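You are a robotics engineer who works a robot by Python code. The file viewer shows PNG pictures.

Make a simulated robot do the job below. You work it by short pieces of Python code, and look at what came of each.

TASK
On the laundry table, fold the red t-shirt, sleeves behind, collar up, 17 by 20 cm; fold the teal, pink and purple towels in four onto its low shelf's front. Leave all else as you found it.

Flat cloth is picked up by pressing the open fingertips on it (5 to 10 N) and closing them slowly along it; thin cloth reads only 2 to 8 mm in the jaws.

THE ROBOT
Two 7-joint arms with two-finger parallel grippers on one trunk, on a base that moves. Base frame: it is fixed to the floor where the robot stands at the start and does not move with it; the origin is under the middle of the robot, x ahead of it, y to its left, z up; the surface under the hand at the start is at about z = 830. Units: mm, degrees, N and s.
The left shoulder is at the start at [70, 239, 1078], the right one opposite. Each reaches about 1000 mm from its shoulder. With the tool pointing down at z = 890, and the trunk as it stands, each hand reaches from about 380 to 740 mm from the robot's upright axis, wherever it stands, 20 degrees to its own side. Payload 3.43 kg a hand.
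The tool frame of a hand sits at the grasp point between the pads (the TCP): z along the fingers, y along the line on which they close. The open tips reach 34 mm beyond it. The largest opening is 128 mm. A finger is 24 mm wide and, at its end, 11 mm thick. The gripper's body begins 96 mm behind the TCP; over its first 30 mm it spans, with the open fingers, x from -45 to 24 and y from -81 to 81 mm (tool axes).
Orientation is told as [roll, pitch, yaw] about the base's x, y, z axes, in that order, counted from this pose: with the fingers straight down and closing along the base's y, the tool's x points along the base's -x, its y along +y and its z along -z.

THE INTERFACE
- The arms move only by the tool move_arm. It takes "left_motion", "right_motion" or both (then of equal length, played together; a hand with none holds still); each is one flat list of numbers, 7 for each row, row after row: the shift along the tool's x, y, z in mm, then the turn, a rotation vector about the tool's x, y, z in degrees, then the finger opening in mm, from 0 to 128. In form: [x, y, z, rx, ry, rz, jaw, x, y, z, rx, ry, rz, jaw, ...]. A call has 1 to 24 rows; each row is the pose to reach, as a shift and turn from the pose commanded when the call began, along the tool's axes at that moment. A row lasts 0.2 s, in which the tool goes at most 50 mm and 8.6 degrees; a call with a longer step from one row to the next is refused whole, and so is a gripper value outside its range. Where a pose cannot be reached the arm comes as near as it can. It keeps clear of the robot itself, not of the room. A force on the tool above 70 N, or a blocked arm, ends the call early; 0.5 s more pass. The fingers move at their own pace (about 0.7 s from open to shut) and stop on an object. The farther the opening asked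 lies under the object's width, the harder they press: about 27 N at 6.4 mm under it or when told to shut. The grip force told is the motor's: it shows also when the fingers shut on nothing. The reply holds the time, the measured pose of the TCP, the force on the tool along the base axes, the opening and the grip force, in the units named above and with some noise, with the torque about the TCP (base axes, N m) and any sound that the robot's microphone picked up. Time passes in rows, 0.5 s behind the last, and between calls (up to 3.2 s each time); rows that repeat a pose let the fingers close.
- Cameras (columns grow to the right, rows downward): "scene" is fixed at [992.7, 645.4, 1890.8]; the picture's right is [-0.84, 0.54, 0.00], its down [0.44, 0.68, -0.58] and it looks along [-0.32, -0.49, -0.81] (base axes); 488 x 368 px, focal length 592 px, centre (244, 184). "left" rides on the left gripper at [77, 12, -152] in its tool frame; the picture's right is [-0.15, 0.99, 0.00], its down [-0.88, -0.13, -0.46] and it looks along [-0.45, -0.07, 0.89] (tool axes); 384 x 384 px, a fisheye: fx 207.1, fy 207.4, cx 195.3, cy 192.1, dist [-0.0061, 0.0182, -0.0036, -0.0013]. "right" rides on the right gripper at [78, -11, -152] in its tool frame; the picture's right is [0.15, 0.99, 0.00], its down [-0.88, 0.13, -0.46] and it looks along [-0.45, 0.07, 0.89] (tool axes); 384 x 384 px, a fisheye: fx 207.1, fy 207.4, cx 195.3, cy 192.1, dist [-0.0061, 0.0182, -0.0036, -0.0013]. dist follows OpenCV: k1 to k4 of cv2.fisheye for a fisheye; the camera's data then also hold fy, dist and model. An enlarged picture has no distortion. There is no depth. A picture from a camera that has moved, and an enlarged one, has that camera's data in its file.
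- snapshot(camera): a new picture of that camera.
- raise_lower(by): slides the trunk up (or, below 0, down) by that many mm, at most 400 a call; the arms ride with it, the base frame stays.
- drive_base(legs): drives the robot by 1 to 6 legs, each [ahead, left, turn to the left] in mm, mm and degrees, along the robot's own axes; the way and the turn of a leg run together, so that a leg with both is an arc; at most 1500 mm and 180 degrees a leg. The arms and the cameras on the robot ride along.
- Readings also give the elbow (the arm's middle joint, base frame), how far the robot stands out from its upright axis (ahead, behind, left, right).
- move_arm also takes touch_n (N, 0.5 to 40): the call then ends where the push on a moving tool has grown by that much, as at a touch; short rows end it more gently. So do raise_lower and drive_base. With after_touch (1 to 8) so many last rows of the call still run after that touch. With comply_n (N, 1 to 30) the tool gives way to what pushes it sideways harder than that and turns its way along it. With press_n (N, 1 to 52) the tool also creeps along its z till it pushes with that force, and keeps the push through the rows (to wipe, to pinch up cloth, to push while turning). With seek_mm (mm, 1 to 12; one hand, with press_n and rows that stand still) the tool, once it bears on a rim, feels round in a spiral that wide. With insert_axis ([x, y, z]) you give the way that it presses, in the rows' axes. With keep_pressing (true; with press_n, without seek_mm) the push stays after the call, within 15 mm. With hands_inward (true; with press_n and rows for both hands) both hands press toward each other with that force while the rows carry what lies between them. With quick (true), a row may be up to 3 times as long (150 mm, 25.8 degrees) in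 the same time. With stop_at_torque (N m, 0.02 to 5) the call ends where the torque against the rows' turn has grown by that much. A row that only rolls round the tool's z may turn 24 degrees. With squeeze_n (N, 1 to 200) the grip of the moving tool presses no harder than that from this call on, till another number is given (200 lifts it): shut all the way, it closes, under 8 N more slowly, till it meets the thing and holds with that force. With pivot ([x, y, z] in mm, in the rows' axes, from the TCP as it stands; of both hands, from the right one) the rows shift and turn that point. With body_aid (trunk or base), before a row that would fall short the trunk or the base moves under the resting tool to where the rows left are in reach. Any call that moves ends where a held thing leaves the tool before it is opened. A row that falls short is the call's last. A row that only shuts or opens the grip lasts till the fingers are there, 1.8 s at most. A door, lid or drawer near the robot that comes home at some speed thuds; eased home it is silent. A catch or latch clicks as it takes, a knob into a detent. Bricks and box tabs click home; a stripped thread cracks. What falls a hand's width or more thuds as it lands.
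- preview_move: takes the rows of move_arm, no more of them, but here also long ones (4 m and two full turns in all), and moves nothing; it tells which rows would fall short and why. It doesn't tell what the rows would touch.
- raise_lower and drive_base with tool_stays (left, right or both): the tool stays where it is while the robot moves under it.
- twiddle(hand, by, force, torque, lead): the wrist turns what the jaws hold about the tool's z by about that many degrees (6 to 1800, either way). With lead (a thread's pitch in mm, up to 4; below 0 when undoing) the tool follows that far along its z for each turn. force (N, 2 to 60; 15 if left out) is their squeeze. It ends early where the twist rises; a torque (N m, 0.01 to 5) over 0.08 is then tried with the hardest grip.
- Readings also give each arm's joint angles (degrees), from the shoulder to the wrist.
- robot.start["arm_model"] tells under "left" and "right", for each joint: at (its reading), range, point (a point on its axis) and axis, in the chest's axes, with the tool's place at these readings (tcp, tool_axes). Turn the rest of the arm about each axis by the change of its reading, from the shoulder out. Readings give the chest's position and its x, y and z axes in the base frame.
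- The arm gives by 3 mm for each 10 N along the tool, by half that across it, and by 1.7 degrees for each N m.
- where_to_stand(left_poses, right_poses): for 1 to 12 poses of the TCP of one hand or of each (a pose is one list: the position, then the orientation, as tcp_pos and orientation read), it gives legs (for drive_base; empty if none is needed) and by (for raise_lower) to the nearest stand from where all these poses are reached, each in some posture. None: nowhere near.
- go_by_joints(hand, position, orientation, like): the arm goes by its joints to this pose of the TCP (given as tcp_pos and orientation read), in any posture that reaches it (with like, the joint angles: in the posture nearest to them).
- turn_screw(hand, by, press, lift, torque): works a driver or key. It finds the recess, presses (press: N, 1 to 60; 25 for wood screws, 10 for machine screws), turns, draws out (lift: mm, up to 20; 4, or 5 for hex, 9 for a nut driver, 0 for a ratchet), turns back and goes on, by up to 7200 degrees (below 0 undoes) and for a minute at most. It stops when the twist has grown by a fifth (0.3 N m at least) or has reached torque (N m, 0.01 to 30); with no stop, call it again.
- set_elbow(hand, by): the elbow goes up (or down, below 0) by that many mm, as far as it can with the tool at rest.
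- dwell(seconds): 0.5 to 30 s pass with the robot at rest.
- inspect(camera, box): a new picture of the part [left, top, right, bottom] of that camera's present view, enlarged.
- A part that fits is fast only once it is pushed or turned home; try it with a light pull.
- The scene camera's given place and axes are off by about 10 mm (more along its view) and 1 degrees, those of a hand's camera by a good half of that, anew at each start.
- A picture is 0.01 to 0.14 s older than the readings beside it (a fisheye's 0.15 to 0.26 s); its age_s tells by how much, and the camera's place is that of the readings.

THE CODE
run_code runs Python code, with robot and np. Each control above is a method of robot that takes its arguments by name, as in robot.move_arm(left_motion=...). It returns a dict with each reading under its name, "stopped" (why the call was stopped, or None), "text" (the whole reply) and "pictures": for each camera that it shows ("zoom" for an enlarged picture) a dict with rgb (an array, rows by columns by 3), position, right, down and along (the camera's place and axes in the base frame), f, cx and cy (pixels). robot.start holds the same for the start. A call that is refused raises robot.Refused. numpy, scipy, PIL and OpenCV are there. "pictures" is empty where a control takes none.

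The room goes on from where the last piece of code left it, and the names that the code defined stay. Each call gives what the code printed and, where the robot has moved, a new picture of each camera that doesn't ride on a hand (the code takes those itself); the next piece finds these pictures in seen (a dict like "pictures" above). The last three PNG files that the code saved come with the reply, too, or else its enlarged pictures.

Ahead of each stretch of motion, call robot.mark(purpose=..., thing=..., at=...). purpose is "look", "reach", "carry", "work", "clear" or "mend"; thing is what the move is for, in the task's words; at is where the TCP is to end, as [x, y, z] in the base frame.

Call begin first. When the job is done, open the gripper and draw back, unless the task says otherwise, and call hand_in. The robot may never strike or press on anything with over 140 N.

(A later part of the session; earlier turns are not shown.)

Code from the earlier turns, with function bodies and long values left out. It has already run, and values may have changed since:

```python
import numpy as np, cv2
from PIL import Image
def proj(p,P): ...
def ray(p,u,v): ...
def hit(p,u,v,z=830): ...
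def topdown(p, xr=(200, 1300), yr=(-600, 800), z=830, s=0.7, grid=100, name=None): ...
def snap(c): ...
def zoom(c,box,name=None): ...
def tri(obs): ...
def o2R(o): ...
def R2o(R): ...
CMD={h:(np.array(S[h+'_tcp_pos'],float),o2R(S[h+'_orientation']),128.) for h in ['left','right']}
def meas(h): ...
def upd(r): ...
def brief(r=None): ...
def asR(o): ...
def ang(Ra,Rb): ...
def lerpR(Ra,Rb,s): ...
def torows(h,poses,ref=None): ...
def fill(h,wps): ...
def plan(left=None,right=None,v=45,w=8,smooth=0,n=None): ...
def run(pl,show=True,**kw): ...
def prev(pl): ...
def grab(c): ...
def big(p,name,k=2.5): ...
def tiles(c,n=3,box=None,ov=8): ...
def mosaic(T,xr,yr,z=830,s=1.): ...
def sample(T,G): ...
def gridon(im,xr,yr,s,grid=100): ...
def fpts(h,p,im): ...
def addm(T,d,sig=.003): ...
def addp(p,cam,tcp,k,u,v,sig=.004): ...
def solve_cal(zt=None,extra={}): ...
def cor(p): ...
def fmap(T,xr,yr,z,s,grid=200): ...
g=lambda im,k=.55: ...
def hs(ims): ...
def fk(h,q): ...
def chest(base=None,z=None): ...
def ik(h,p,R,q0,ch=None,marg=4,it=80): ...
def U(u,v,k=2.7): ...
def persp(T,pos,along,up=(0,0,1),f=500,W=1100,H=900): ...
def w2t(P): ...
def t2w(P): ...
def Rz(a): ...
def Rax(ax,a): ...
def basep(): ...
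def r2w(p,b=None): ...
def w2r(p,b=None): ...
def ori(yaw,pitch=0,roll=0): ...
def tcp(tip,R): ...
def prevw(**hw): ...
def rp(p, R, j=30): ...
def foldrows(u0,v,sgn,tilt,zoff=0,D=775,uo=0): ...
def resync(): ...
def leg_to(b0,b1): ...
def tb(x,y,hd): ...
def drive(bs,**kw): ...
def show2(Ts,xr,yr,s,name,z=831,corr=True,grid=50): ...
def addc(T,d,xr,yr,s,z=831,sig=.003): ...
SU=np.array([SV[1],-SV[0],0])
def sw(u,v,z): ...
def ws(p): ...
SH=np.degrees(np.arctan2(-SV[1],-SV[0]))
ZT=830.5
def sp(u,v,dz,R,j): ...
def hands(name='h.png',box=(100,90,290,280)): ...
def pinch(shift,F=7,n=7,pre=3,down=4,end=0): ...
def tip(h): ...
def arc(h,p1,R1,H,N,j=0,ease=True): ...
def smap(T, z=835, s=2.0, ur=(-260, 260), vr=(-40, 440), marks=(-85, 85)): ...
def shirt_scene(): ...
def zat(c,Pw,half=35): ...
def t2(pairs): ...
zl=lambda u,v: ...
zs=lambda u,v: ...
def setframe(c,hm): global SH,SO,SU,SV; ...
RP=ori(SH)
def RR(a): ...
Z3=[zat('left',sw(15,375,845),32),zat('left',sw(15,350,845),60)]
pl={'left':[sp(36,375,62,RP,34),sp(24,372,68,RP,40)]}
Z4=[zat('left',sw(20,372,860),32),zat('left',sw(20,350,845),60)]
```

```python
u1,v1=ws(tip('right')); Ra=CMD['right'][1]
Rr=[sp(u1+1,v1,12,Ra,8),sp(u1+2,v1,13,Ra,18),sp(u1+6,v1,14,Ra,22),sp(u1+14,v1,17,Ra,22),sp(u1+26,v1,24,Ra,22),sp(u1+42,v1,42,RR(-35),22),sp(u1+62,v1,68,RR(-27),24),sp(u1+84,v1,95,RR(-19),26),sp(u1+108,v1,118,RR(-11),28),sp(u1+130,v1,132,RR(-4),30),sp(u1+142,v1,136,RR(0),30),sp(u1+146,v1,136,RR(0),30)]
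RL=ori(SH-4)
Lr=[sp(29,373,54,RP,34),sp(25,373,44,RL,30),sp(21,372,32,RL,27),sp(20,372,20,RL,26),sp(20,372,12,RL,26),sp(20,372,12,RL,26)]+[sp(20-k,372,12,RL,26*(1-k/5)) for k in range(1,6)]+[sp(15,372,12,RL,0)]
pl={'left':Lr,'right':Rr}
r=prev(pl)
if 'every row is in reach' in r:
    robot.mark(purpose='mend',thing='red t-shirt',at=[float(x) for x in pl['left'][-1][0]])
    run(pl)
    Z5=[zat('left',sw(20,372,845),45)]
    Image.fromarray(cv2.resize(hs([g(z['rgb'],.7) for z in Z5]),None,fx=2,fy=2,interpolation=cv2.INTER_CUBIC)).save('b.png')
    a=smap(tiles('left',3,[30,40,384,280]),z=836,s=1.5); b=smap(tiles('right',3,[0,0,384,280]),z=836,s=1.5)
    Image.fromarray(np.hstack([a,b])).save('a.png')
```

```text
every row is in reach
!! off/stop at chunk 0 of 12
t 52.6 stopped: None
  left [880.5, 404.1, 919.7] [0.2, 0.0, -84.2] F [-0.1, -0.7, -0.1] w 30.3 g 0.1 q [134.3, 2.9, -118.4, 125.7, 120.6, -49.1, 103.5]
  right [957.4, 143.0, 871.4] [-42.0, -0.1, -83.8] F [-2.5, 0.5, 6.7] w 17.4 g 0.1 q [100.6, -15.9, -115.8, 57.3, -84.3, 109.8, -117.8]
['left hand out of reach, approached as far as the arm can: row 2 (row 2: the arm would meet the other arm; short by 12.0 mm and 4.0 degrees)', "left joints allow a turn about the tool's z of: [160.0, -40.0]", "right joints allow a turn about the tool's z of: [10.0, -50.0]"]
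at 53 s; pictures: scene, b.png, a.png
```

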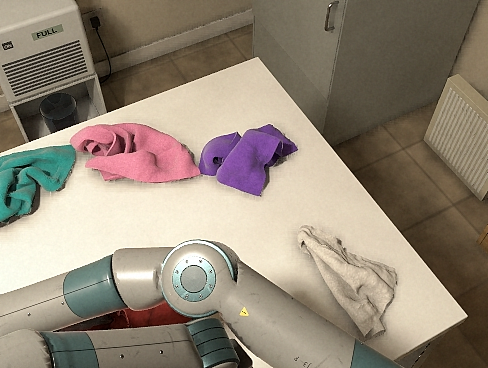

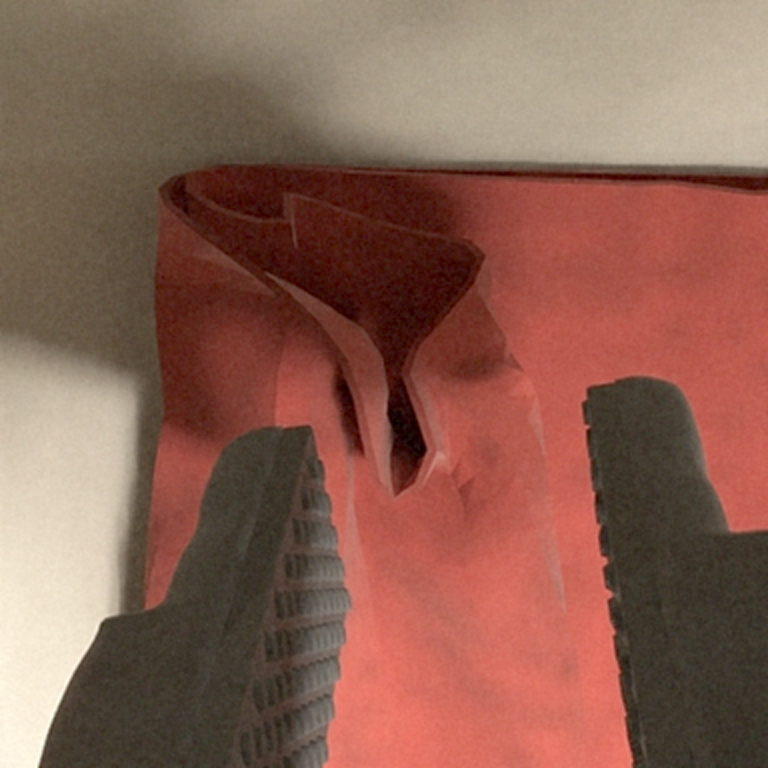

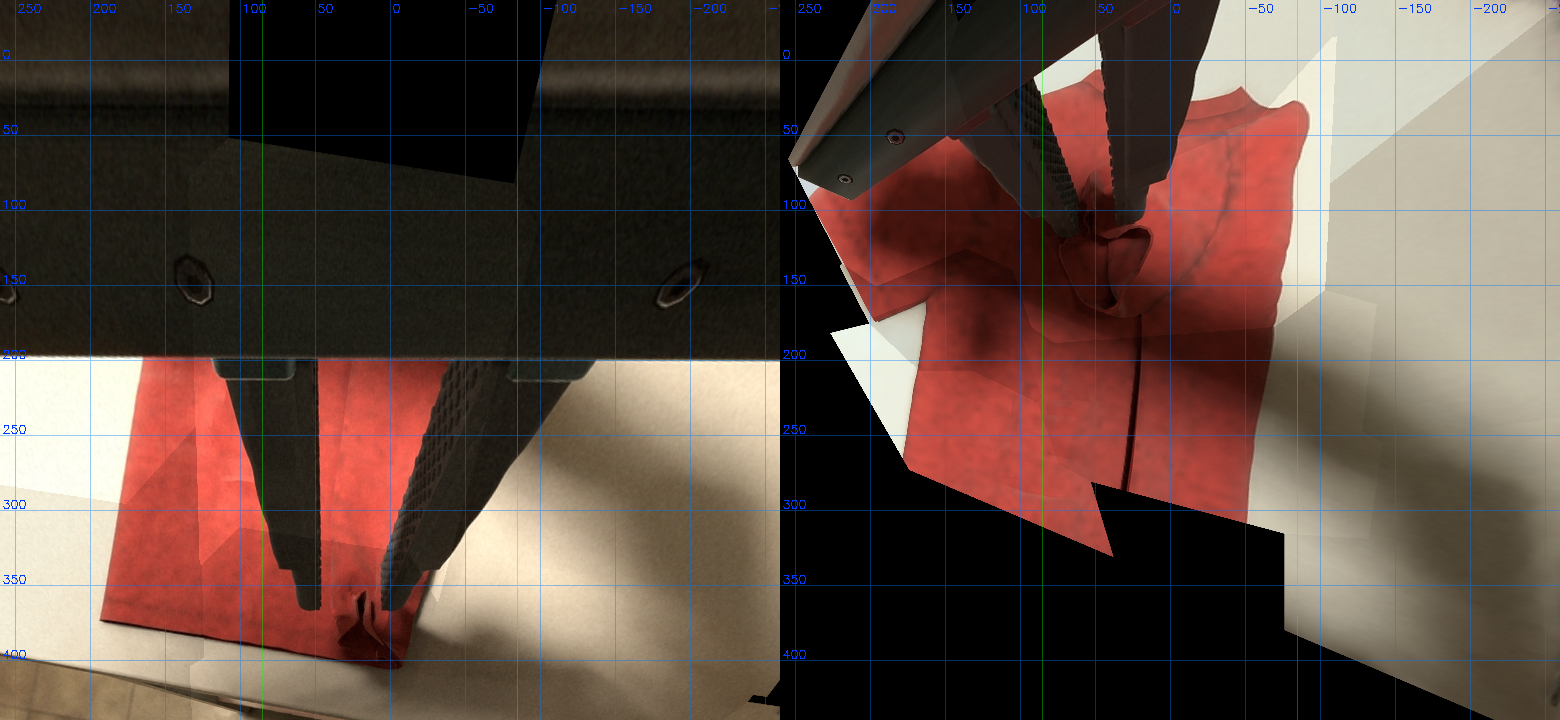

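```python
u1,v1=ws(tip('right')); z1=tip('right')[2]-ZT; Ra=CMD['right'][1]; print(u1,v1,z1)
Rr=[sp(u1+1,v1,z1+4,Ra,20),sp(u1+7,v1,z1+8,Ra,20),sp(u1+16,v1,z1+14,Ra,20),sp(u1+26,v1,z1+26,RR(-38),20),sp(u1+40,v1-3,z1+50,RR(-31),22),sp(u1+58,v1-6,z1+78,RR(-23),24),sp(u1+78,v1-9,z1+104,RR(-15),26),sp(u1+98,v1-12,z1+122,RR(-7),28),sp(u1+112,v1-14,z1+128,RR(0),30)]
pl={'right':Rr}
r=prev(pl)
if 'every row is in reach' in r:
    robot.mark(purpose='clear',thing='red t-shirt',at=[float(x) for x in pl['right'][-1][0]])
    run(pl)
    b=smap(tiles('right',3,[0,0,384,280]),z=836,s=1.5)
    Image.fromarray(b).save('a.png')
    Lr=[sp(25,372,44,RL,28),sp(21,371,32,RL,27),sp(20,371,20,RL,26),sp(20,371,12,RL,26),sp(20,371,12,RL,26)]+[sp(20-.8*k,371,12,RL,26*(1-k/5)) for k in range(1,6)]+[sp(16,371,12,RL,0)]
    pl={'left':Lr}; r=prev(pl)
    if 'every row is in reach' in r:
        robot.mark(purpose='mend',thing='red t-shirt',at=[float(x) for x in pl['left'][-1][0]])
        run(pl)
        Z5=[zat('left',sw(20,372,845),45)]
        Image.fromarray(cv2.resize(hs([g(z['rgb'],.7) for z in Z5]),None,fx=2,fy=2,interpolation=cv2.INTER_CUBIC)).save('b.png')
```

```text
55.35625295931867 105.55476069981546 15.633114417484876
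right hand would fall short: row 2, 3, 4 (row 2: the arm would meet the other arm; short by 5.0 mm and 0.0 degrees; another posture of the arm reaches the last pose; with body_aid the robot looks for a place from which the rows are in reach)
at 53 s; pictures: scene
```

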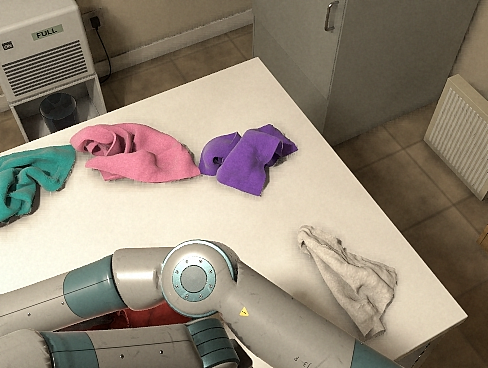

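```python
Rr=[sp(u1+2,v1,z1+5,RR(-40),20),sp(u1+8,v1,z1+12,RR(-35),20),sp(u1+16,v1,z1+24,RR(-28),20),sp(u1+24,v1-2,z1+48,RR(-20),20),sp(u1+34,v1-5,z1+80,RR(-12),24),sp(u1+44,v1-8,z1+112,RR(-5),28),sp(u1+50,v1-10,z1+135,RR(0),30)]
pl={'right':Rr}
r=prev(pl)
if 'every row is in reach' in r:
    robot.mark(purpose='clear',thing='red t-shirt',at=[float(x) for x in pl['right'][-1][0]])
    run(pl)
    b=smap(tiles('right',3,[0,0,384,280]),z=836,s=1.5)
    Image.fromarray(b).save('a.png')
    Lr=[sp(25,372,44,RL,28),sp(21,371,32,RL,27),sp(20,371,20,RL,26),sp(20,371,12,RL,26),sp(20,371,12,RL,26)]+[sp(20-.8*k,371,12,RL,26*(1-k/5)) for k in range(1,6)]+[sp(16,371,12,RL,0)]
    pl={'left':Lr}; r=prev(pl)
    if 'every row is in reach' in r:
        robot.mark(purpose='mend',thing='red t-shirt',at=[float(x) for x in pl['left'][-1][0]])
        run(pl)
        Z5=[zat('left',sw(20,372,845),45)]
        Image.fromarray(cv2.resize(hs([g(z['rgb'],.7) for z in Z5]),None,fx=2,fy=2,interpolation=cv2.INTER_CUBIC)).save('b.png')
```

```text
every row is in reach
t 54.7 stopped: None
  left [880.2, 403.7, 919.7] [0.2, 0.0, -84.2] F [0.4, -1.1, 0.5] w 30.3 g 0.0 q [134.3, 2.9, -118.3, 125.7, 120.7, -49.1, 103.6]
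  right [985.4, 136.1, 1012.4] [0.0, 0.1, -84.2] F [-0.2, -0.2, 0.0] w 28.5 g 0.1 q [108.1, 2.8, -92.1, 68.3, -72.9, 95.4, -118.1]
["right joints allow a turn about the tool's z of: [310.0, -50.0]"]
every row is in reach
t 58.5 stopped: None
  left [868.0, 399.6, 876.7] [-0.3, -0.1, -88.1] F [0.8, -0.1, -0.6] w 3.0 g 27.2 q [130.8, -1.1, -121.7, 125.2, 114.5, -44.6, 104.2]
  right [985.3, 136.2, 1012.5] [0.0, 0.1, -84.2] F [0.3, -0.1, 0.0] w 28.5 g 0.1 q [108.1, 2.8, -92.1, 68.2, -72.9, 95.5, -118.1]
["left joints allow a turn about the tool's z of: [280.0, -100.0]"]
at 59 s; pictures: scene, a.png, b.png
```

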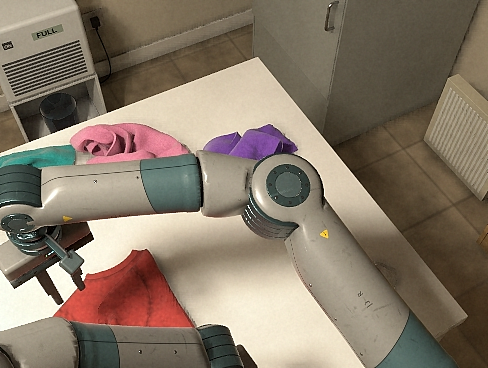

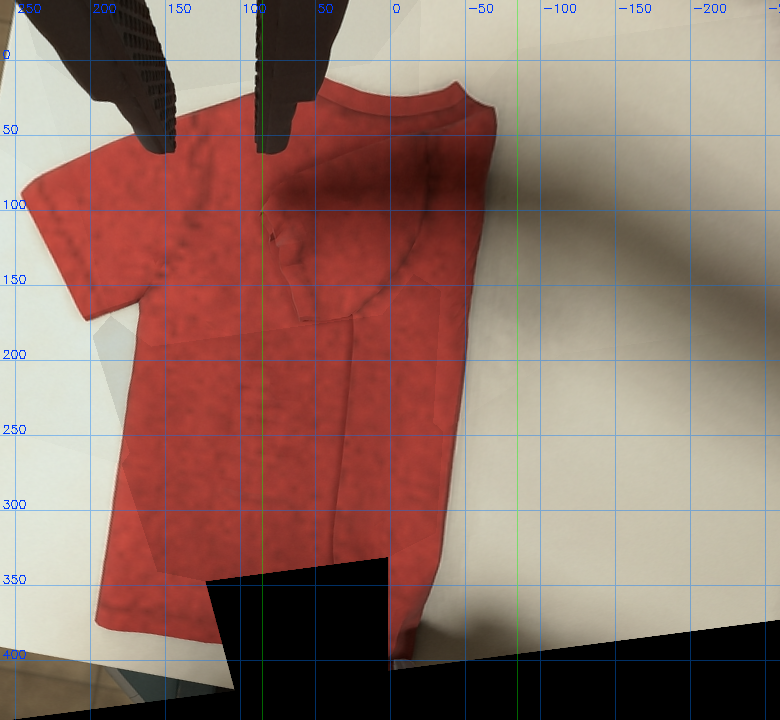

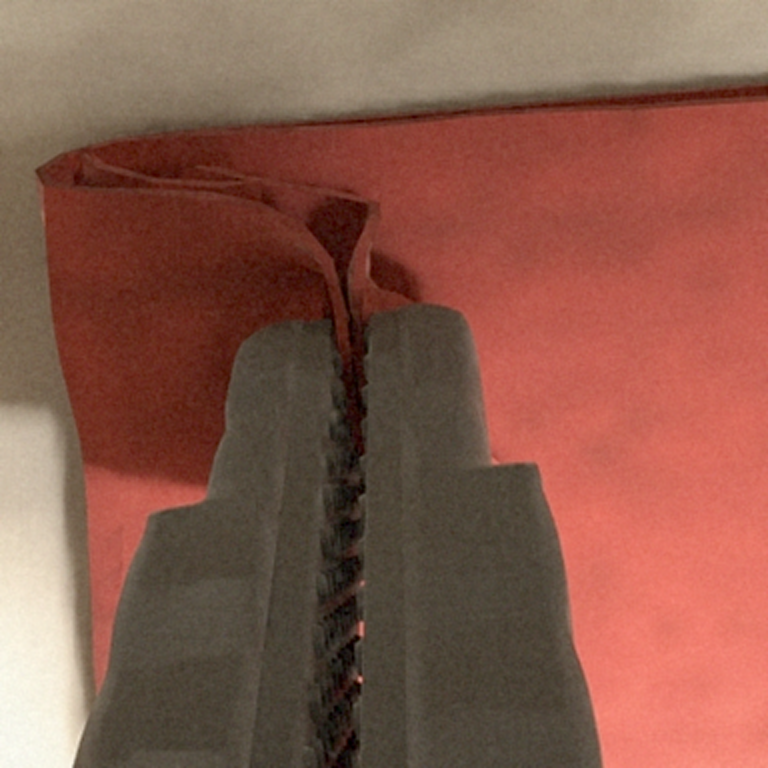

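```python
pl={'left':[sp(14,375,10,RL,0),sp(13,380,7,RL,0),sp(13,382,5,RL,0)]+[sp(13,382,5,RL,3+42*k/8) for k in range(1,9)]}
robot.mark(purpose='mend',thing='red t-shirt',at=[float(x) for x in pl['left'][-1][0]])
run(pl,press_n=3)
Z5=[zat('left',sw(20,372,845),60)]
Image.fromarray(cv2.resize(hs([g(z['rgb'],.7) for z in Z5]),None,fx=2,fy=2,interpolation=cv2.INTER_CUBIC)).save('b.png')
print(ws(tip('left')),tip('left')[2]-ZT)
```

```text
t 66.3 stopped: None
  left [863.5, 410.3, 869.9] [-0.4, -0.1, -88.0] F [0.6, -0.6, 1.8] w 45.1 g 0.0 q [130.8, -2.6, -121.7, 126.2, 113.2, -43.1, 107.0]
  right [985.4, 136.3, 1012.5] [0.0, 0.1, -84.2] F [0.2, -0.1, 0.1] w 28.5 g 0.1 q [108.1, 2.8, -92.1, 68.2, -72.9, 95.5, -118.1]
["left joints allow a turn about the tool's z of: [290.0, -90.0]"]
[ 12.41083503 381.28508254] 5.4008803397027805
at 66 s; pictures: scene, b.png
```

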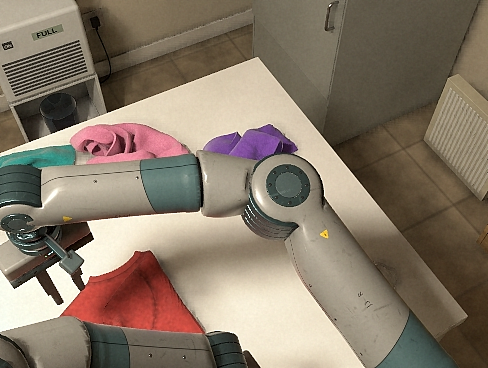

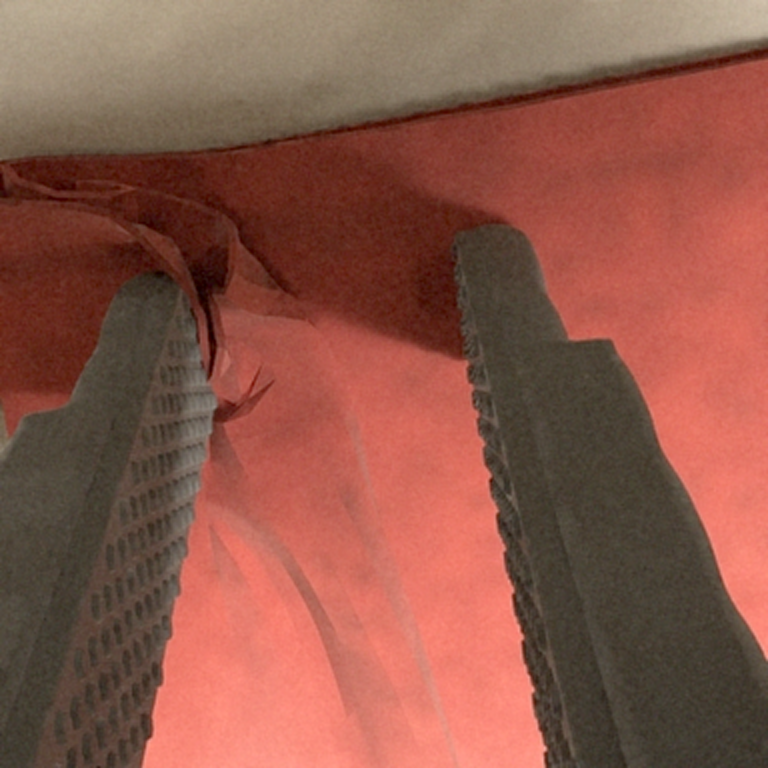

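```python
pl={'left':[sp(12,381,14,RL,44),sp(16,381,36,RL,42),sp(40,378,72,RL,38),sp(80,374,102,RL,34),sp(122,368,122,RL,30),sp(150,364,130,RL,28)]}
r=prev(pl)
robot.mark(purpose='reach',thing='red t-shirt',at=[float(x) for x in pl['left'][-1][0]])
run(pl)
a=smap(tiles('left',3,[30,40,384,280]),z=834,s=1.5); b=smap(tiles('right',3,[0,0,384,280]),z=834,s=1.5)
Image.fromarray(np.hstack([a,b])).save('a.png')
Image.fromarray(smap(shirt_scene(),s=1.5,z=836)).save('b.png')
```

```text
every row is in reach
Traceback (most recent call last):
  File "code44", line 5, in <module>
    run(pl)
    ~~~^^^^
  File "code5", line 48, in run
    r=robot.move_arm(**{h+'_motion':torows(h,ps[a:a+sz]) for h,ps in pl.items()},**kw); upd(r); LOG.append(r['text'])
Refused: row 4 steps farther than a row can; nothing moved
at 66 s; pictures: scene
```

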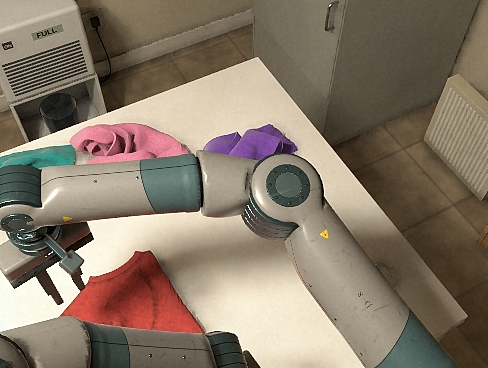

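```python
def dens(pl,v=48,w=8.3):
    N=len(next(iter(pl.values()))); out={h:[] for h in pl}; last={h:CMD[h] for h in pl}
    for i in range(N):
        n=int(np.ceil(max(max(np.linalg.norm(pl[h][i][0]-last[h][0])/v,ang(pl[h][i][1],last[h][1])/w,1e-6) for h in pl)))
        for h in pl:
            a=last[h]; b=pl[h][i]
            out[h]+=[(a[0]+(b[0]-a[0])*k/n,lerpR(a[1],b[1],k/n),a[2]+(b[2]-a[2])*k/n) for k in range(1,n+1)]; last[h]=b
    return out
pl={'left':[sp(12,381,14,RL,44),sp(16,381,36,RL,42),sp(40,378,72,RL,38),sp(77,374,100,RL,34),sp(118,368,120,RL,30),sp(150,364,130,RL,28)]}
run(dens(pl))
a=smap(tiles('left',3,[30,40,384,280]),z=834,s=1.5); b=smap(tiles('right',3,[0,0,384,280]),z=834,s=1.5)
Image.fromarray(np.hstack([a,b])).save('a.png')
Image.fromarray(smap(shirt_scene(),s=1.5,z=836)).save('b.png')
```

```text
t 68.4 stopped: None
  left [1001.7, 408.2, 993.7] [0.2, -0.2, -87.9] F [-0.4, 0.6, -1.0] w 27.4 g 0.1 q [140.9, 24.3, -117.3, 133.7, 125.2, -60.7, 88.9]
  right [986.0, 136.2, 1012.3] [-0.1, 0.1, -84.2] F [0.1, 0.3, 0.0] w 28.5 g 0.1 q [108.0, 2.8, -92.2, 68.2, -72.9, 95.5, -118.1]
["left joints allow a turn about the tool's z of: [280.0, -120.0]"]
at 68 s; pictures: scene, a.png, b.png
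```

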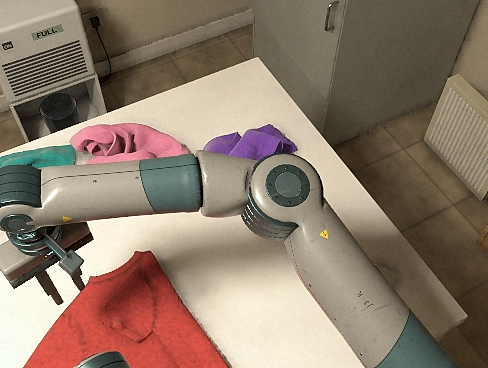

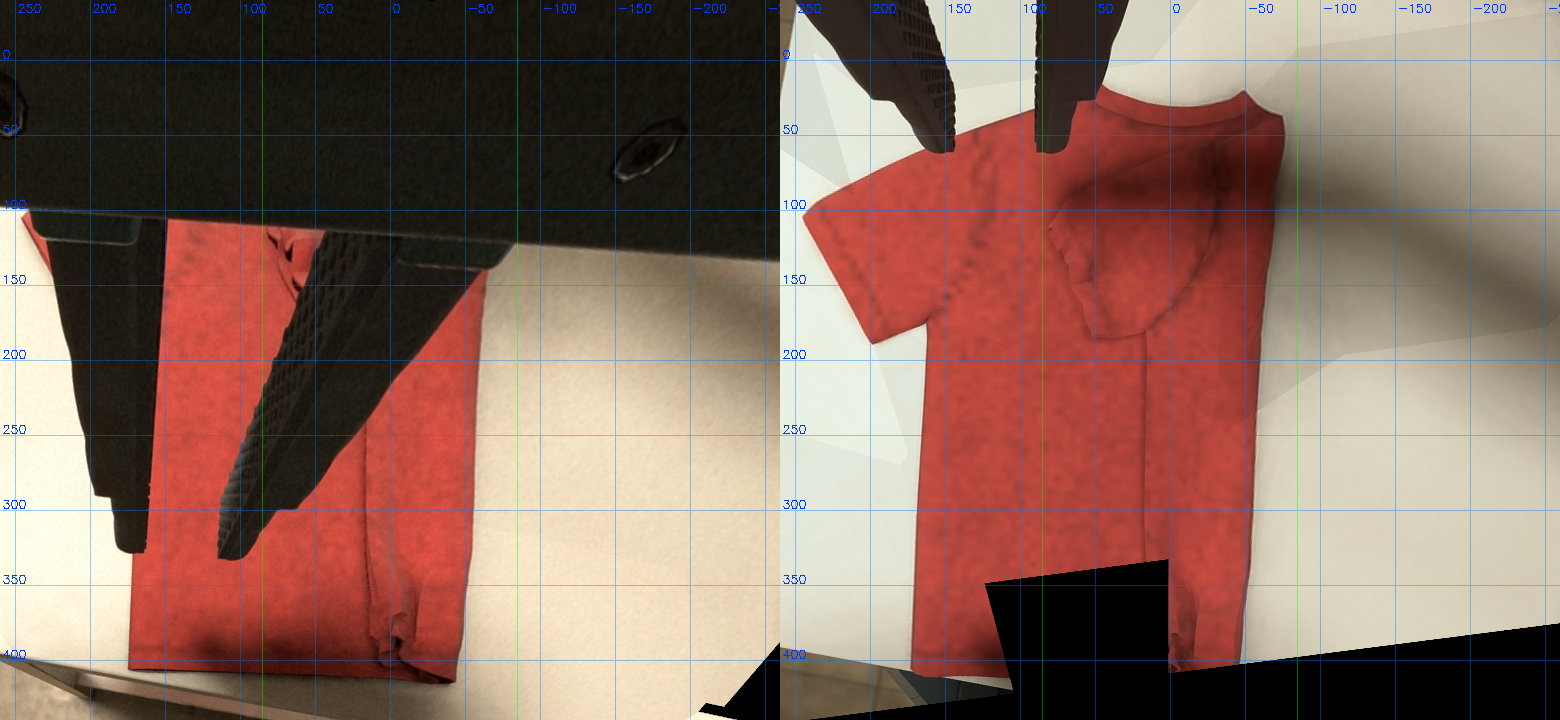

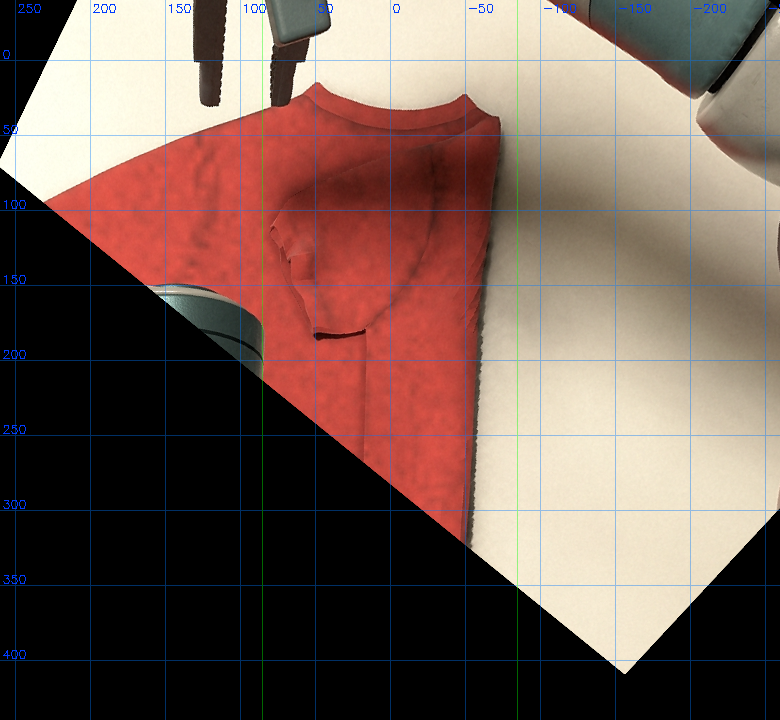

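```python
pts=dict(tip=sw(245,105,0),hem=sw(174,406,0),pit=sw(162,175,0))
setframe((-1,19),(23,411))
print({k:ws(v).round() for k,v in pts.items()})
RP=ori(SH); RLo=RR(-3)   # rolled so that the outer finger is lower
print((RLo[:,1]@SU).round(2),RLo[2,1].round(3))
gB={'right':(218,101),'left':(148,381)}
pl=plan(left=[sp(*gB['left'],50,RLo,28)],right=[sp(200,101,100,RP,28),sp(*gB['right'],50,RP,28)],v=42)
pl['left']+=[sp(*gB['left'],22,RLo,28),sp(*gB['left'],8,RLo,28)]; pl['right']+=[sp(*gB['right'],22,RP,26),sp(*gB['right'],8,RP,26)]
r=prev(pl)
print(prevw(left=[pl['left'][-1],sp(110,381,35,RR(20),0),sp(72,381,16,RR(42),0)],right=[pl['right'][-1],sp(110,101,80,RR(20),0),sp(10,101,18,RR(42),0)]))
if 'every row is in reach' in r:
    robot.mark(purpose='reach',thing='red t-shirt',at=[float(x) for x in pl['right'][-1][0]])
    run(pl)
    hands(box=(140,130,250,240))
```

```text
[887.78413198  48.52930716   0.        ] -87.50550451802896
{'tip': array([240., 101.]), 'hem': array([151., 397.]), 'pit': array([153., 166.])}
1.0 -0.052
left hand would fall short: row 4, 5 (row 4: joint 4 at its end (1 is at the shoulder); short by 21.0 mm and 0.0 degrees; the last pose is in reach with the trunk moved by -50.0 mm; with body_aid the robot looks for a place from which the rows are in reach)
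left hand would fall short: row 1 (row 1: joint 4 at its end (1 is at the shoulder); short by 12.0 mm and 1.0 degrees; another posture of the arm reaches the last pose; with body_aid the robot looks for a place from which the rows are in reach)
at 68 s; pictures: scene
```

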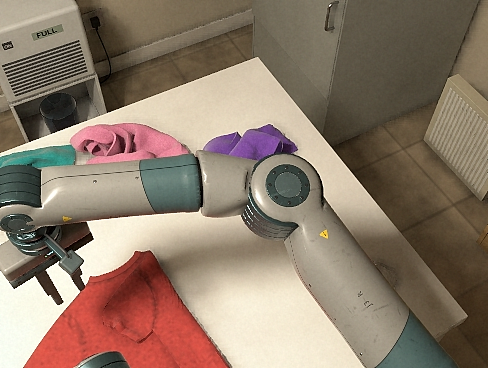

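```python
robot.mark(purpose='reach',thing='red t-shirt',at=[float(x) for x in pl['right'][-1][0]])
b=basep(); drive([np.array([b[0]-1,b[1]+40,b[2]])])
pl=plan(left=[sp(*gB['left'],50,RLo,28)],right=[sp(200,101,100,RP,28),sp(*gB['right'],50,RP,28)],v=42)
pl['left']+=[sp(*gB['left'],22,RLo,28),sp(*gB['left'],8,RLo,28)]; pl['right']+=[sp(*gB['right'],22,RP,26),sp(*gB['right'],8,RP,26)]
r=prev(pl)
print(prevw(left=[pl['left'][-1],sp(110,381,35,RR(20),0),sp(72,381,16,RR(42),0)],right=[pl['right'][-1],sp(110,101,80,RR(20),0),sp(10,101,18,RR(42),0)]))
if 'every row is in reach' in r:
    run(pl)
    hands(box=(140,130,250,240))
```

```text
legs [[-40.0, 0.2, 0.0]]
t 70.2 stopped: None
  left [1000.9, 448.3, 993.5] [0.2, 0.0, -87.9] F [-0.1, -0.3, -0.3] w 27.4 g 0.1 q [140.8, 24.4, -117.3, 133.6, 125.4, -60.8, 88.7]
  right [984.9, 176.6, 1012.6] [-0.1, 0.1, -84.2] F [0.4, 0.0, -0.1] w 28.5 g 0.1 q [108.1, 2.8, -92.2, 68.3, -72.9, 95.5, -118.1]
base [899.9, 819.7, -88.1] want [899.3 820.1 -88.3] table frame [ 94. 752.   0.] out [700.0, 300.0, 470.0, 310.0]
every row is in reach
every row is in reach
Traceback (most recent call last):
  File "code47", line 9, in <module>
    run(pl)
    ~~~^^^^
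  File "code5", line 48, in run
    r=robot.move_arm(**{h+'_motion':torows(h,ps[a:a+sz]) for h,ps in pl.items()},**kw); upd(r); LOG.append(r['text'])
Refused: row 4 steps farther than a row can; nothing moved
at 70 s; pictures: scene
```

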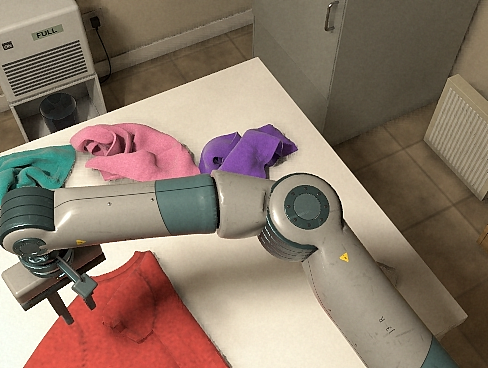

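```python
from scipy.interpolate import PchipInterpolator
def plan(left=None,right=None,v=45,w=7.8,n=None,ease=0.):
    W={h:fill(h,x) for h,x in(('left',left),('right',right)) if x}
    TT={h:np.r_[0,np.cumsum([max(np.linalg.norm(L[i+1][0]-L[i][0])/v,ang(L[i][1],L[i+1][1])/w,1e-3) for i in range(len(L)-1)])] for h,L in W.items()}
    N=n or max(1,int(np.ceil(max(T[-1] for T in TT.values()))))
    while True:
        out={}; ok=True
        for h,L in W.items():
            T=TT[h]; f=PchipInterpolator(T,np.array([x[0] for x in L])); ps=[]; last=L[0]
            for k in range(1,N+1):
                s=k/N; s=(1-ease)*s+ease*(1-(1-s)**2); t=T[-1]*s
                i=int(np.clip(np.searchsorted(T,t-1e-9)-1,0,len(L)-2)); a=(t-T[i])/(T[i+1]-T[i])
                x=(f(t),lerpR(L[i][1],L[i+1][1],a),L[i][2]+a*(L[i+1][2]-L[i][2]))
                if np.linalg.norm(x[0]-last[0])>min(v*1.1,49) or ang(x[1],last[1])>min(w*1.08,8.5): ok=False
                ps.append(x); last=x
            out[h]=ps
        if ok: return out
        N+=1
pl=plan(left=[sp(*gB['left'],50,RLo,28)],right=[sp(200,101,100,RP,28),sp(*gB['right'],50,RP,28)],v=42)
pl['left']+=[sp(*gB['left'],22,RLo,28),sp(*gB['left'],8,RLo,28)]; pl['right']+=[sp(*gB['right'],22,RP,26),sp(*gB['right'],8,RP,26)]
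r=prev(pl)
if 'every row is in reach' in r:
    run(pl)
    hands(box=(140,130,250,240))
```

```text
every row is in reach
t 72.1 stopped: None
  left [1020.6, 436.1, 872.7] [-3.0, -0.1, -87.5] F [-0.4, -0.1, -0.5] w 27.4 g 0.3 q [127.0, 25.1, -126.4, 139.4, 99.8, -51.1, 101.3]
  right [1101.2, 158.8, 873.1] [0.1, -0.1, -87.6] F [0.1, -0.1, 0.4] w 25.5 g 0.2 q [96.5, -14.6, -97.6, 47.4, -79.3, 87.3, -119.3]
["left joints allow a turn about the tool's z of: [270.0, -80.0]", "right joints allow a turn about the tool's z of: [300.0, -50.0]"]
at 72 s; pictures: scene, h.png
```

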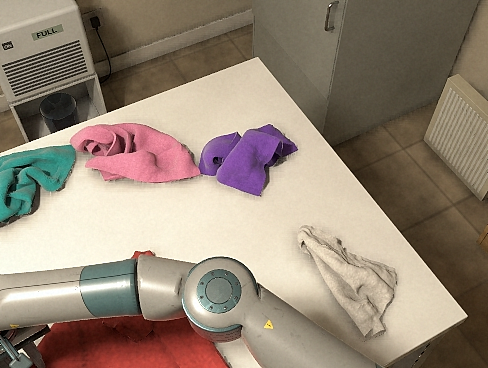

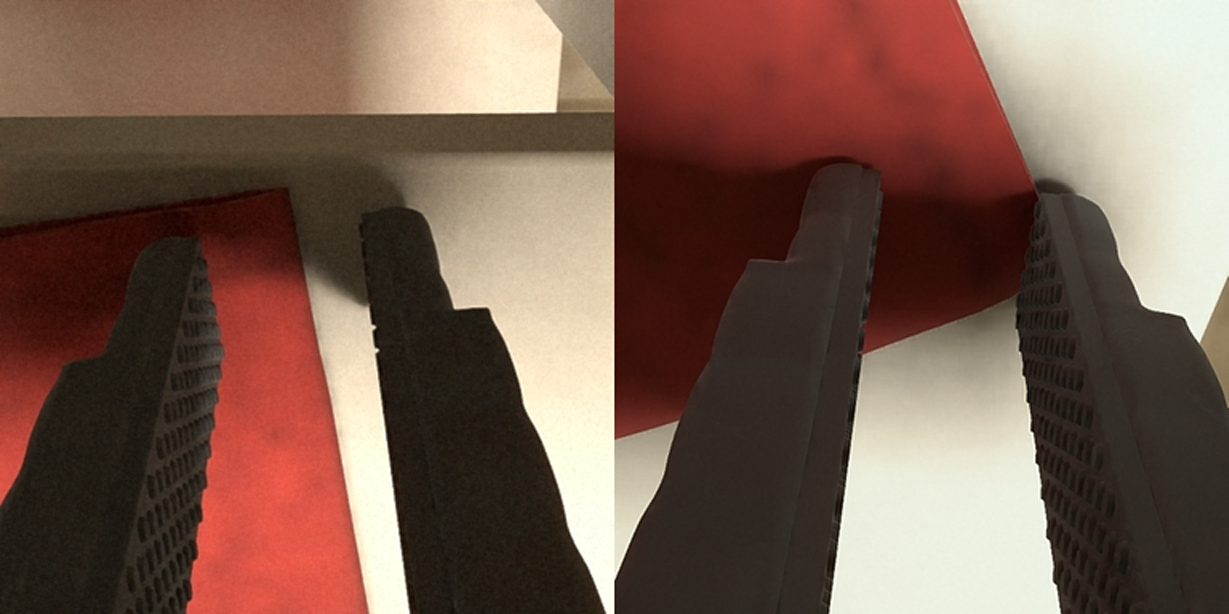

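```python
robot.mark(purpose='work',thing='red t-shirt',at=[float(x) for x in CMD['right'][0]-[0,0,6]])
pinch({'left':(-2*SU,-11*SU),'right':(-1*SU,-10*SU)},F=6)
hands(box=(140,130,250,240))
print(ws(tip('left')),ws(tip('right')))
```

```text
t 74.9 stopped: None
  left [1008.0, 435.3, 866.3] [-3.0, 0.2, -87.5] F [2.2, 0.5, 4.7] w 1.9 g 9.1 q [125.7, 22.9, -125.7, 138.3, 99.2, -50.8, 102.9]
  right [1091.5, 158.4, 867.2] [0.3, -0.1, -87.7] F [1.5, 1.2, 6.2] w 0.0 g 8.3 q [96.1, -12.8, -97.7, 50.0, -79.6, 86.5, -118.6]
["left joints allow a turn about the tool's z of: [270.0, -80.0]", "right joints allow a turn about the tool's z of: [300.0, -50.0]"]
[135.15609662 381.29033629] [208.48259556 100.84022732]
at 75 s; pictures: scene, h.png
```

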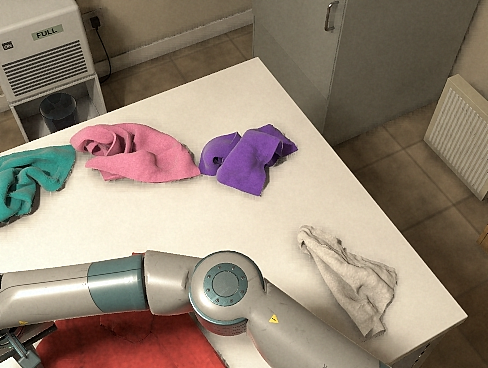

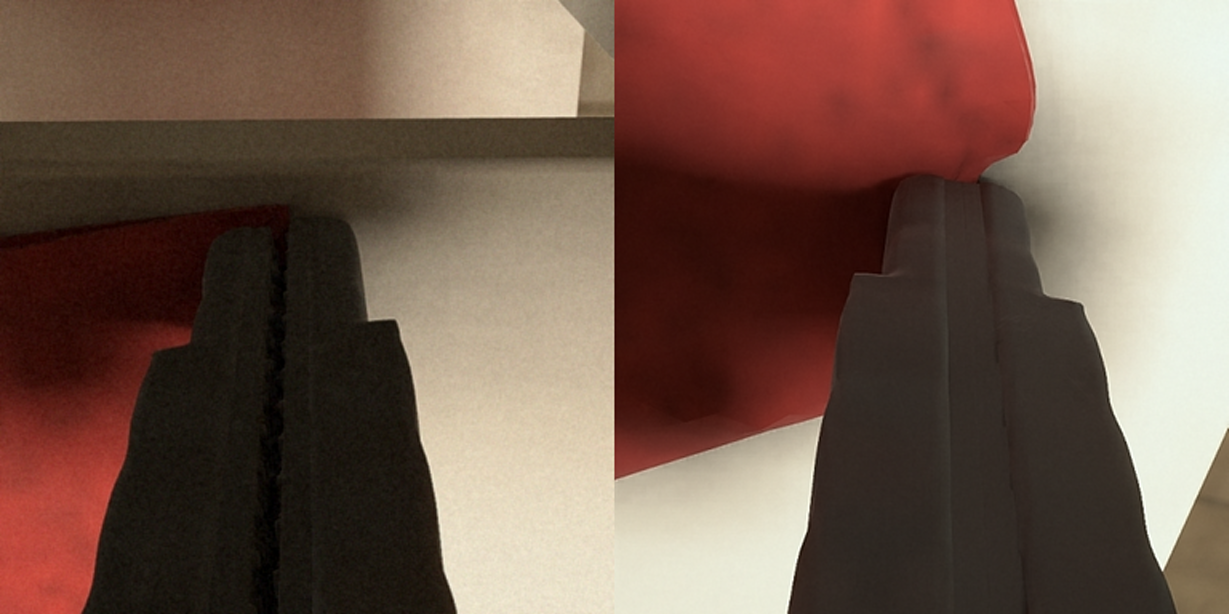

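```python
ul,vl=ws(tip('left')); ur_,vr=ws(tip('right'))
pl={'left':[sp(ul-1,vl,8,RP,0),sp(ul-3,vl,14,RR(2),0)],'right':[sp(ur_-.5,vr,9,RP,0),sp(ur_-1.5,vr,17,RR(1),0)]}
robot.mark(purpose='work',thing='red t-shirt',at=[float(x) for x in pl['right'][-1][0]])
run(pl)
hands(box=(140,130,250,240))
```

```text
t 75.9 stopped: None
  left [1001.5, 435.4, 876.3] [1.9, 0.0, -87.5] F [0.6, -0.5, -1.1] w 1.9 g 8.9 q [127.2, 18.8, -124.2, 136.6, 103.8, -54.2, 102.9]
  right [1088.9, 157.8, 878.6] [0.6, 0.4, -87.3] F [0.1, 0.1, -0.2] w 0.0 g 8.3 q [96.9, -12.3, -97.0, 50.1, -78.9, 87.4, -119.2]
["left joints allow a turn about the tool's z of: [280.0, -90.0]", "right joints allow a turn about the tool's z of: [300.0, -50.0]"]
at 76 s; pictures: scene, h.png
```

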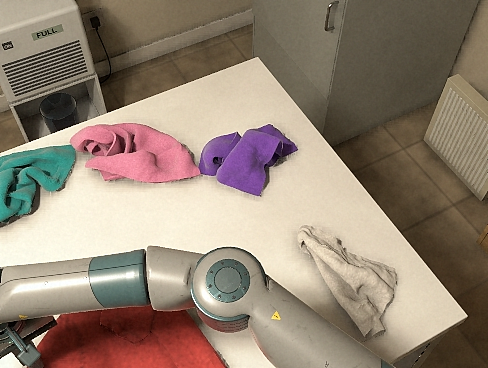

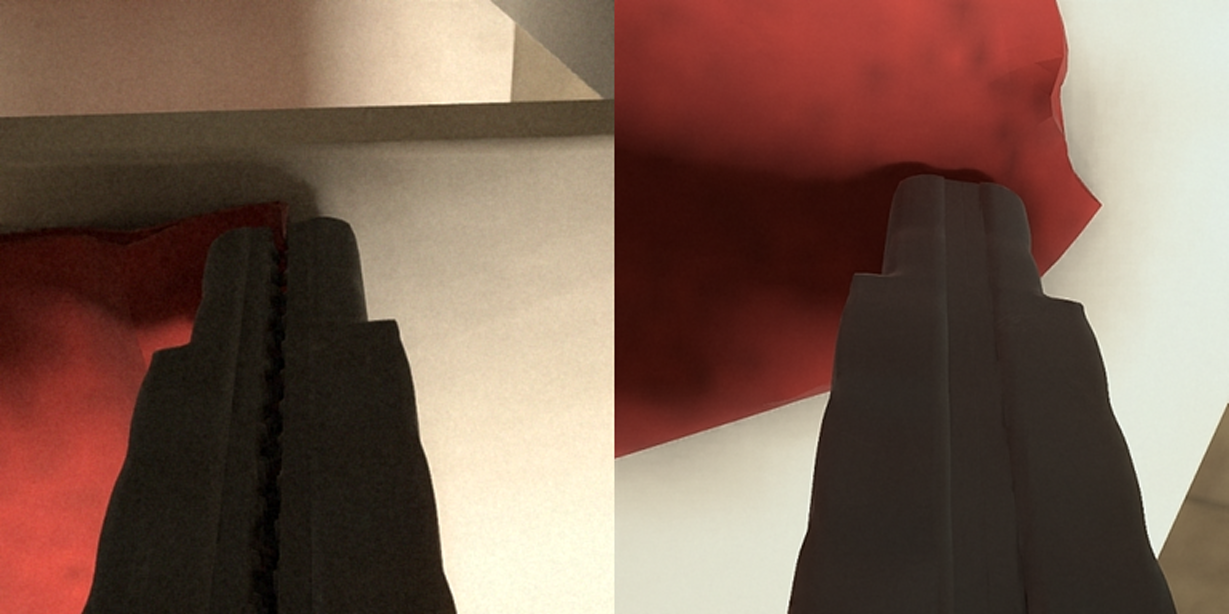

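```python
q=zoom('right',(140,130,250,240)); q['cam']='right'; q['tcp']=meas('right'); q=cor(q)
tp=ws(hit(q,(1101-614.4)/1.6,206/1.6,ZT+2)); e2=ws(hit(q,(1058-614.4)/1.6,10/1.6,ZT+2)); print(tp,e2,ws(hit(q,(830-614.4)/1.6,392/1.6,ZT+2)))
uc=tp[0]-9; vc=tp[1]+6
pl={'right':[sp((ur_+uc)/2,vc,16,RR(-1),20),sp(uc,vc,13,RR(-4),36),sp(uc,vc,8,RR(-4),36)]}
robot.mark(purpose='mend',thing='red t-shirt',at=[float(x) for x in pl['right'][-1][0]])
run(pl)
hands('a.png',box=(140,130,250,240))
pinch({'right':(0*SU,-14*SU)},F=6,n=8)
hands(box=(140,130,250,240))
```

```text
[233.65149186 107.67986634] [218.98793311 140.59222152] [188.77181761  62.0096602 ]
t 77.1 stopped: None
  left [1001.3, 435.4, 876.3] [1.9, -0.1, -87.5] F [0.4, -1.2, -0.8] w 1.9 g 8.8 q [127.2, 18.8, -124.2, 136.6, 103.8, -54.1, 103.0]
  right [1109.2, 171.9, 869.4] [-4.4, 0.1, -87.4] F [-0.1, 0.0, -0.2] w 35.9 g 0.2 q [96.7, -18.2, -99.1, 44.6, -79.7, 90.5, -119.0]
["right joints allow a turn about the tool's z of: [290.0, -50.0]"]
t 80.0 stopped: None
  left [1001.5, 435.6, 876.3] [1.8, -0.1, -87.4] F [0.5, -0.7, -0.3] w 1.9 g 8.8 q [127.2, 18.8, -124.3, 136.5, 103.8, -54.1, 102.9]
  right [1095.4, 171.2, 866.6] [-4.3, 0.3, -87.2] F [1.9, 0.1, 5.3] w 3.3 g 9.3 q [96.7, -15.6, -99.1, 48.3, -79.9, 90.0, -118.0]
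["right joints allow a turn about the tool's z of: [290.0, -50.0]"]
at 80 s; pictures: scene, a.png, h.png
```

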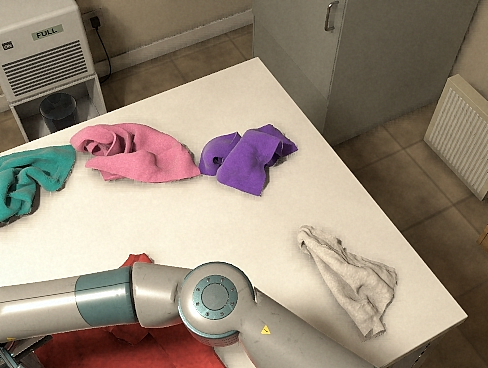

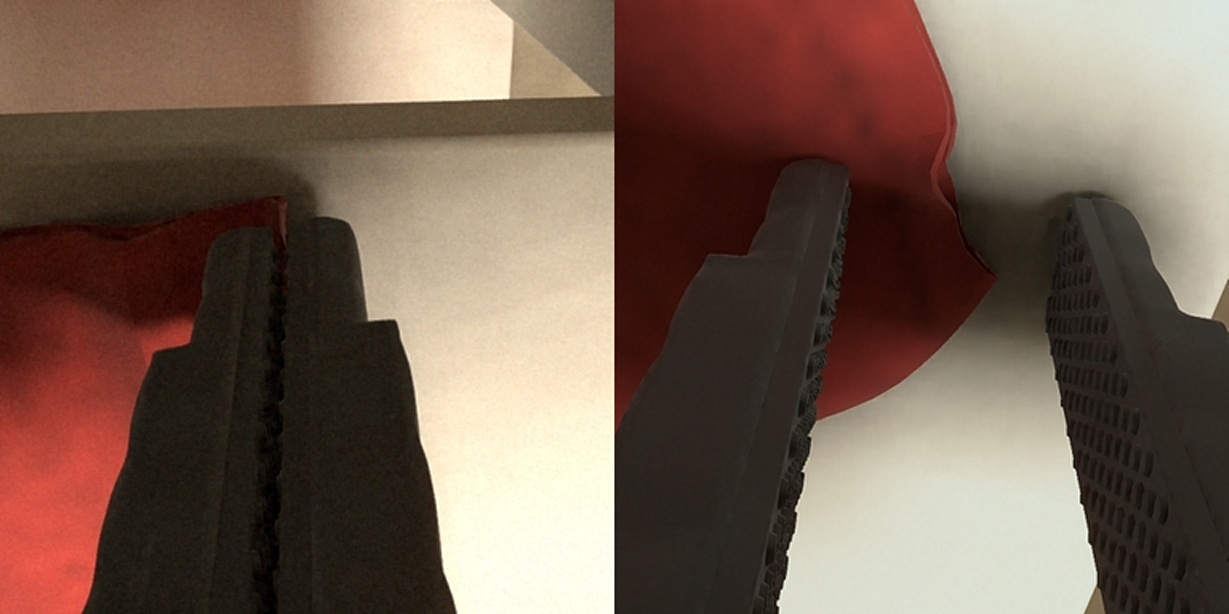

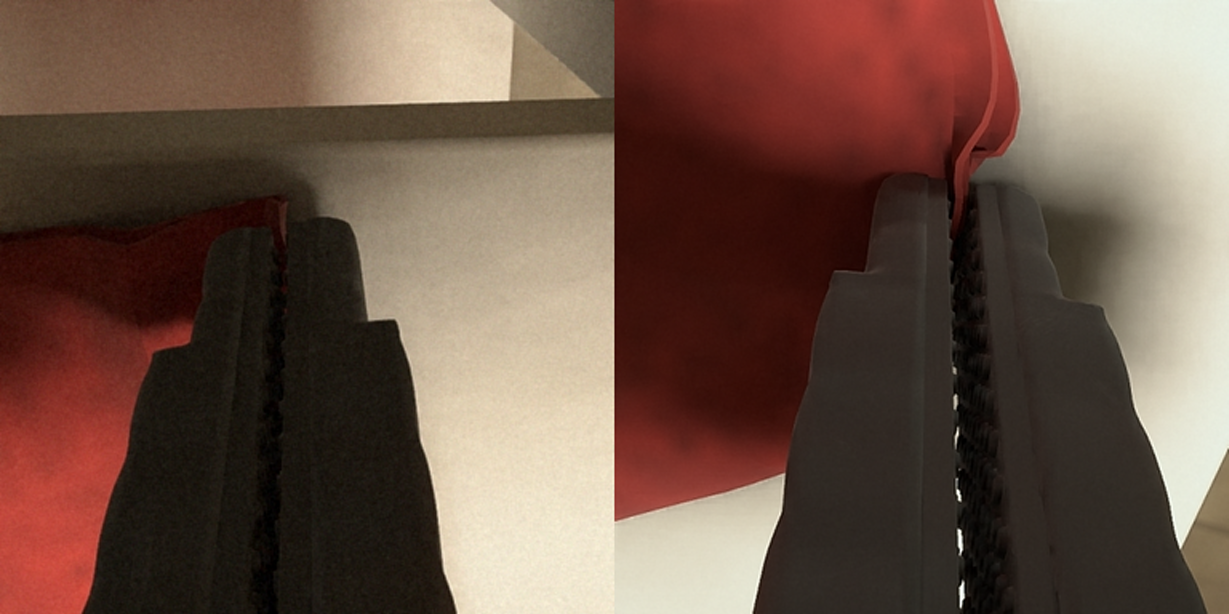

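```python
ul,vl=ws(tip('left')); ur_,vr=ws(tip('right')); print(ul,vl,ur_,vr)
RB=RR(42)
pl={'left':arc('left',sw(76,vl+2,ZT+20),RB,14,14),'right':arc('right',sw(10,vr-2,ZT+24),RB,66,14)}
r=prev(pl)
if 'every row is in reach' in r:
    robot.mark(purpose='work',thing='red t-shirt',at=[float(x) for x in pl['right'][-1][0]])
    run(pl)
    a=smap(tiles('left',3,[30,40,384,280]),z=836,s=1.5,marks=(-68,98)); b=smap(tiles('right',3,[0,0,384,280]),z=836,s=1.5,marks=(-68,98))
    Image.fromarray(np.hstack([a,b])).save('a.png')
    Image.fromarray(smap(shirt_scene(),s=1.5,z=836,marks=(-68,98))).save('b.png')
    hands(box=(70,50,320,280))
```

```text
132.15609662274625 381.29033629423475 210.20799221658268 113.68222747419742
every row is in reach
!! off/stop at chunk 0 of 14
t 81.5 stopped: stopped in row 5 (left hand): the held thing left the tool; the commanded pose is now the measured one
  left [983.5, 434.7, 888.5] [11.5, -0.1, -87.5] F [0.9, -0.6, -0.2] w 0.0 g 0.0 q [128.5, 10.2, -121.9, 131.3, 111.9, -61.2, 102.2]
  right [1041.1, 169.0, 925.2] [6.8, 0.0, -87.2] F [-0.2, 0.0, -0.4] w 3.3 g 8.5 q [99.7, -0.2, -92.7, 67.1, -77.5, 84.9, -114.0]
["left joints allow a turn about the tool's z of: [280.0, -100.0]", "right joints allow a turn about the tool's z of: [310.0, -50.0]", 'stopped in row 5 (left hand): the held thing left the tool; the commanded pose is now the measured one']
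at 81 s; pictures: scene, a.png, b.png, h.png
```

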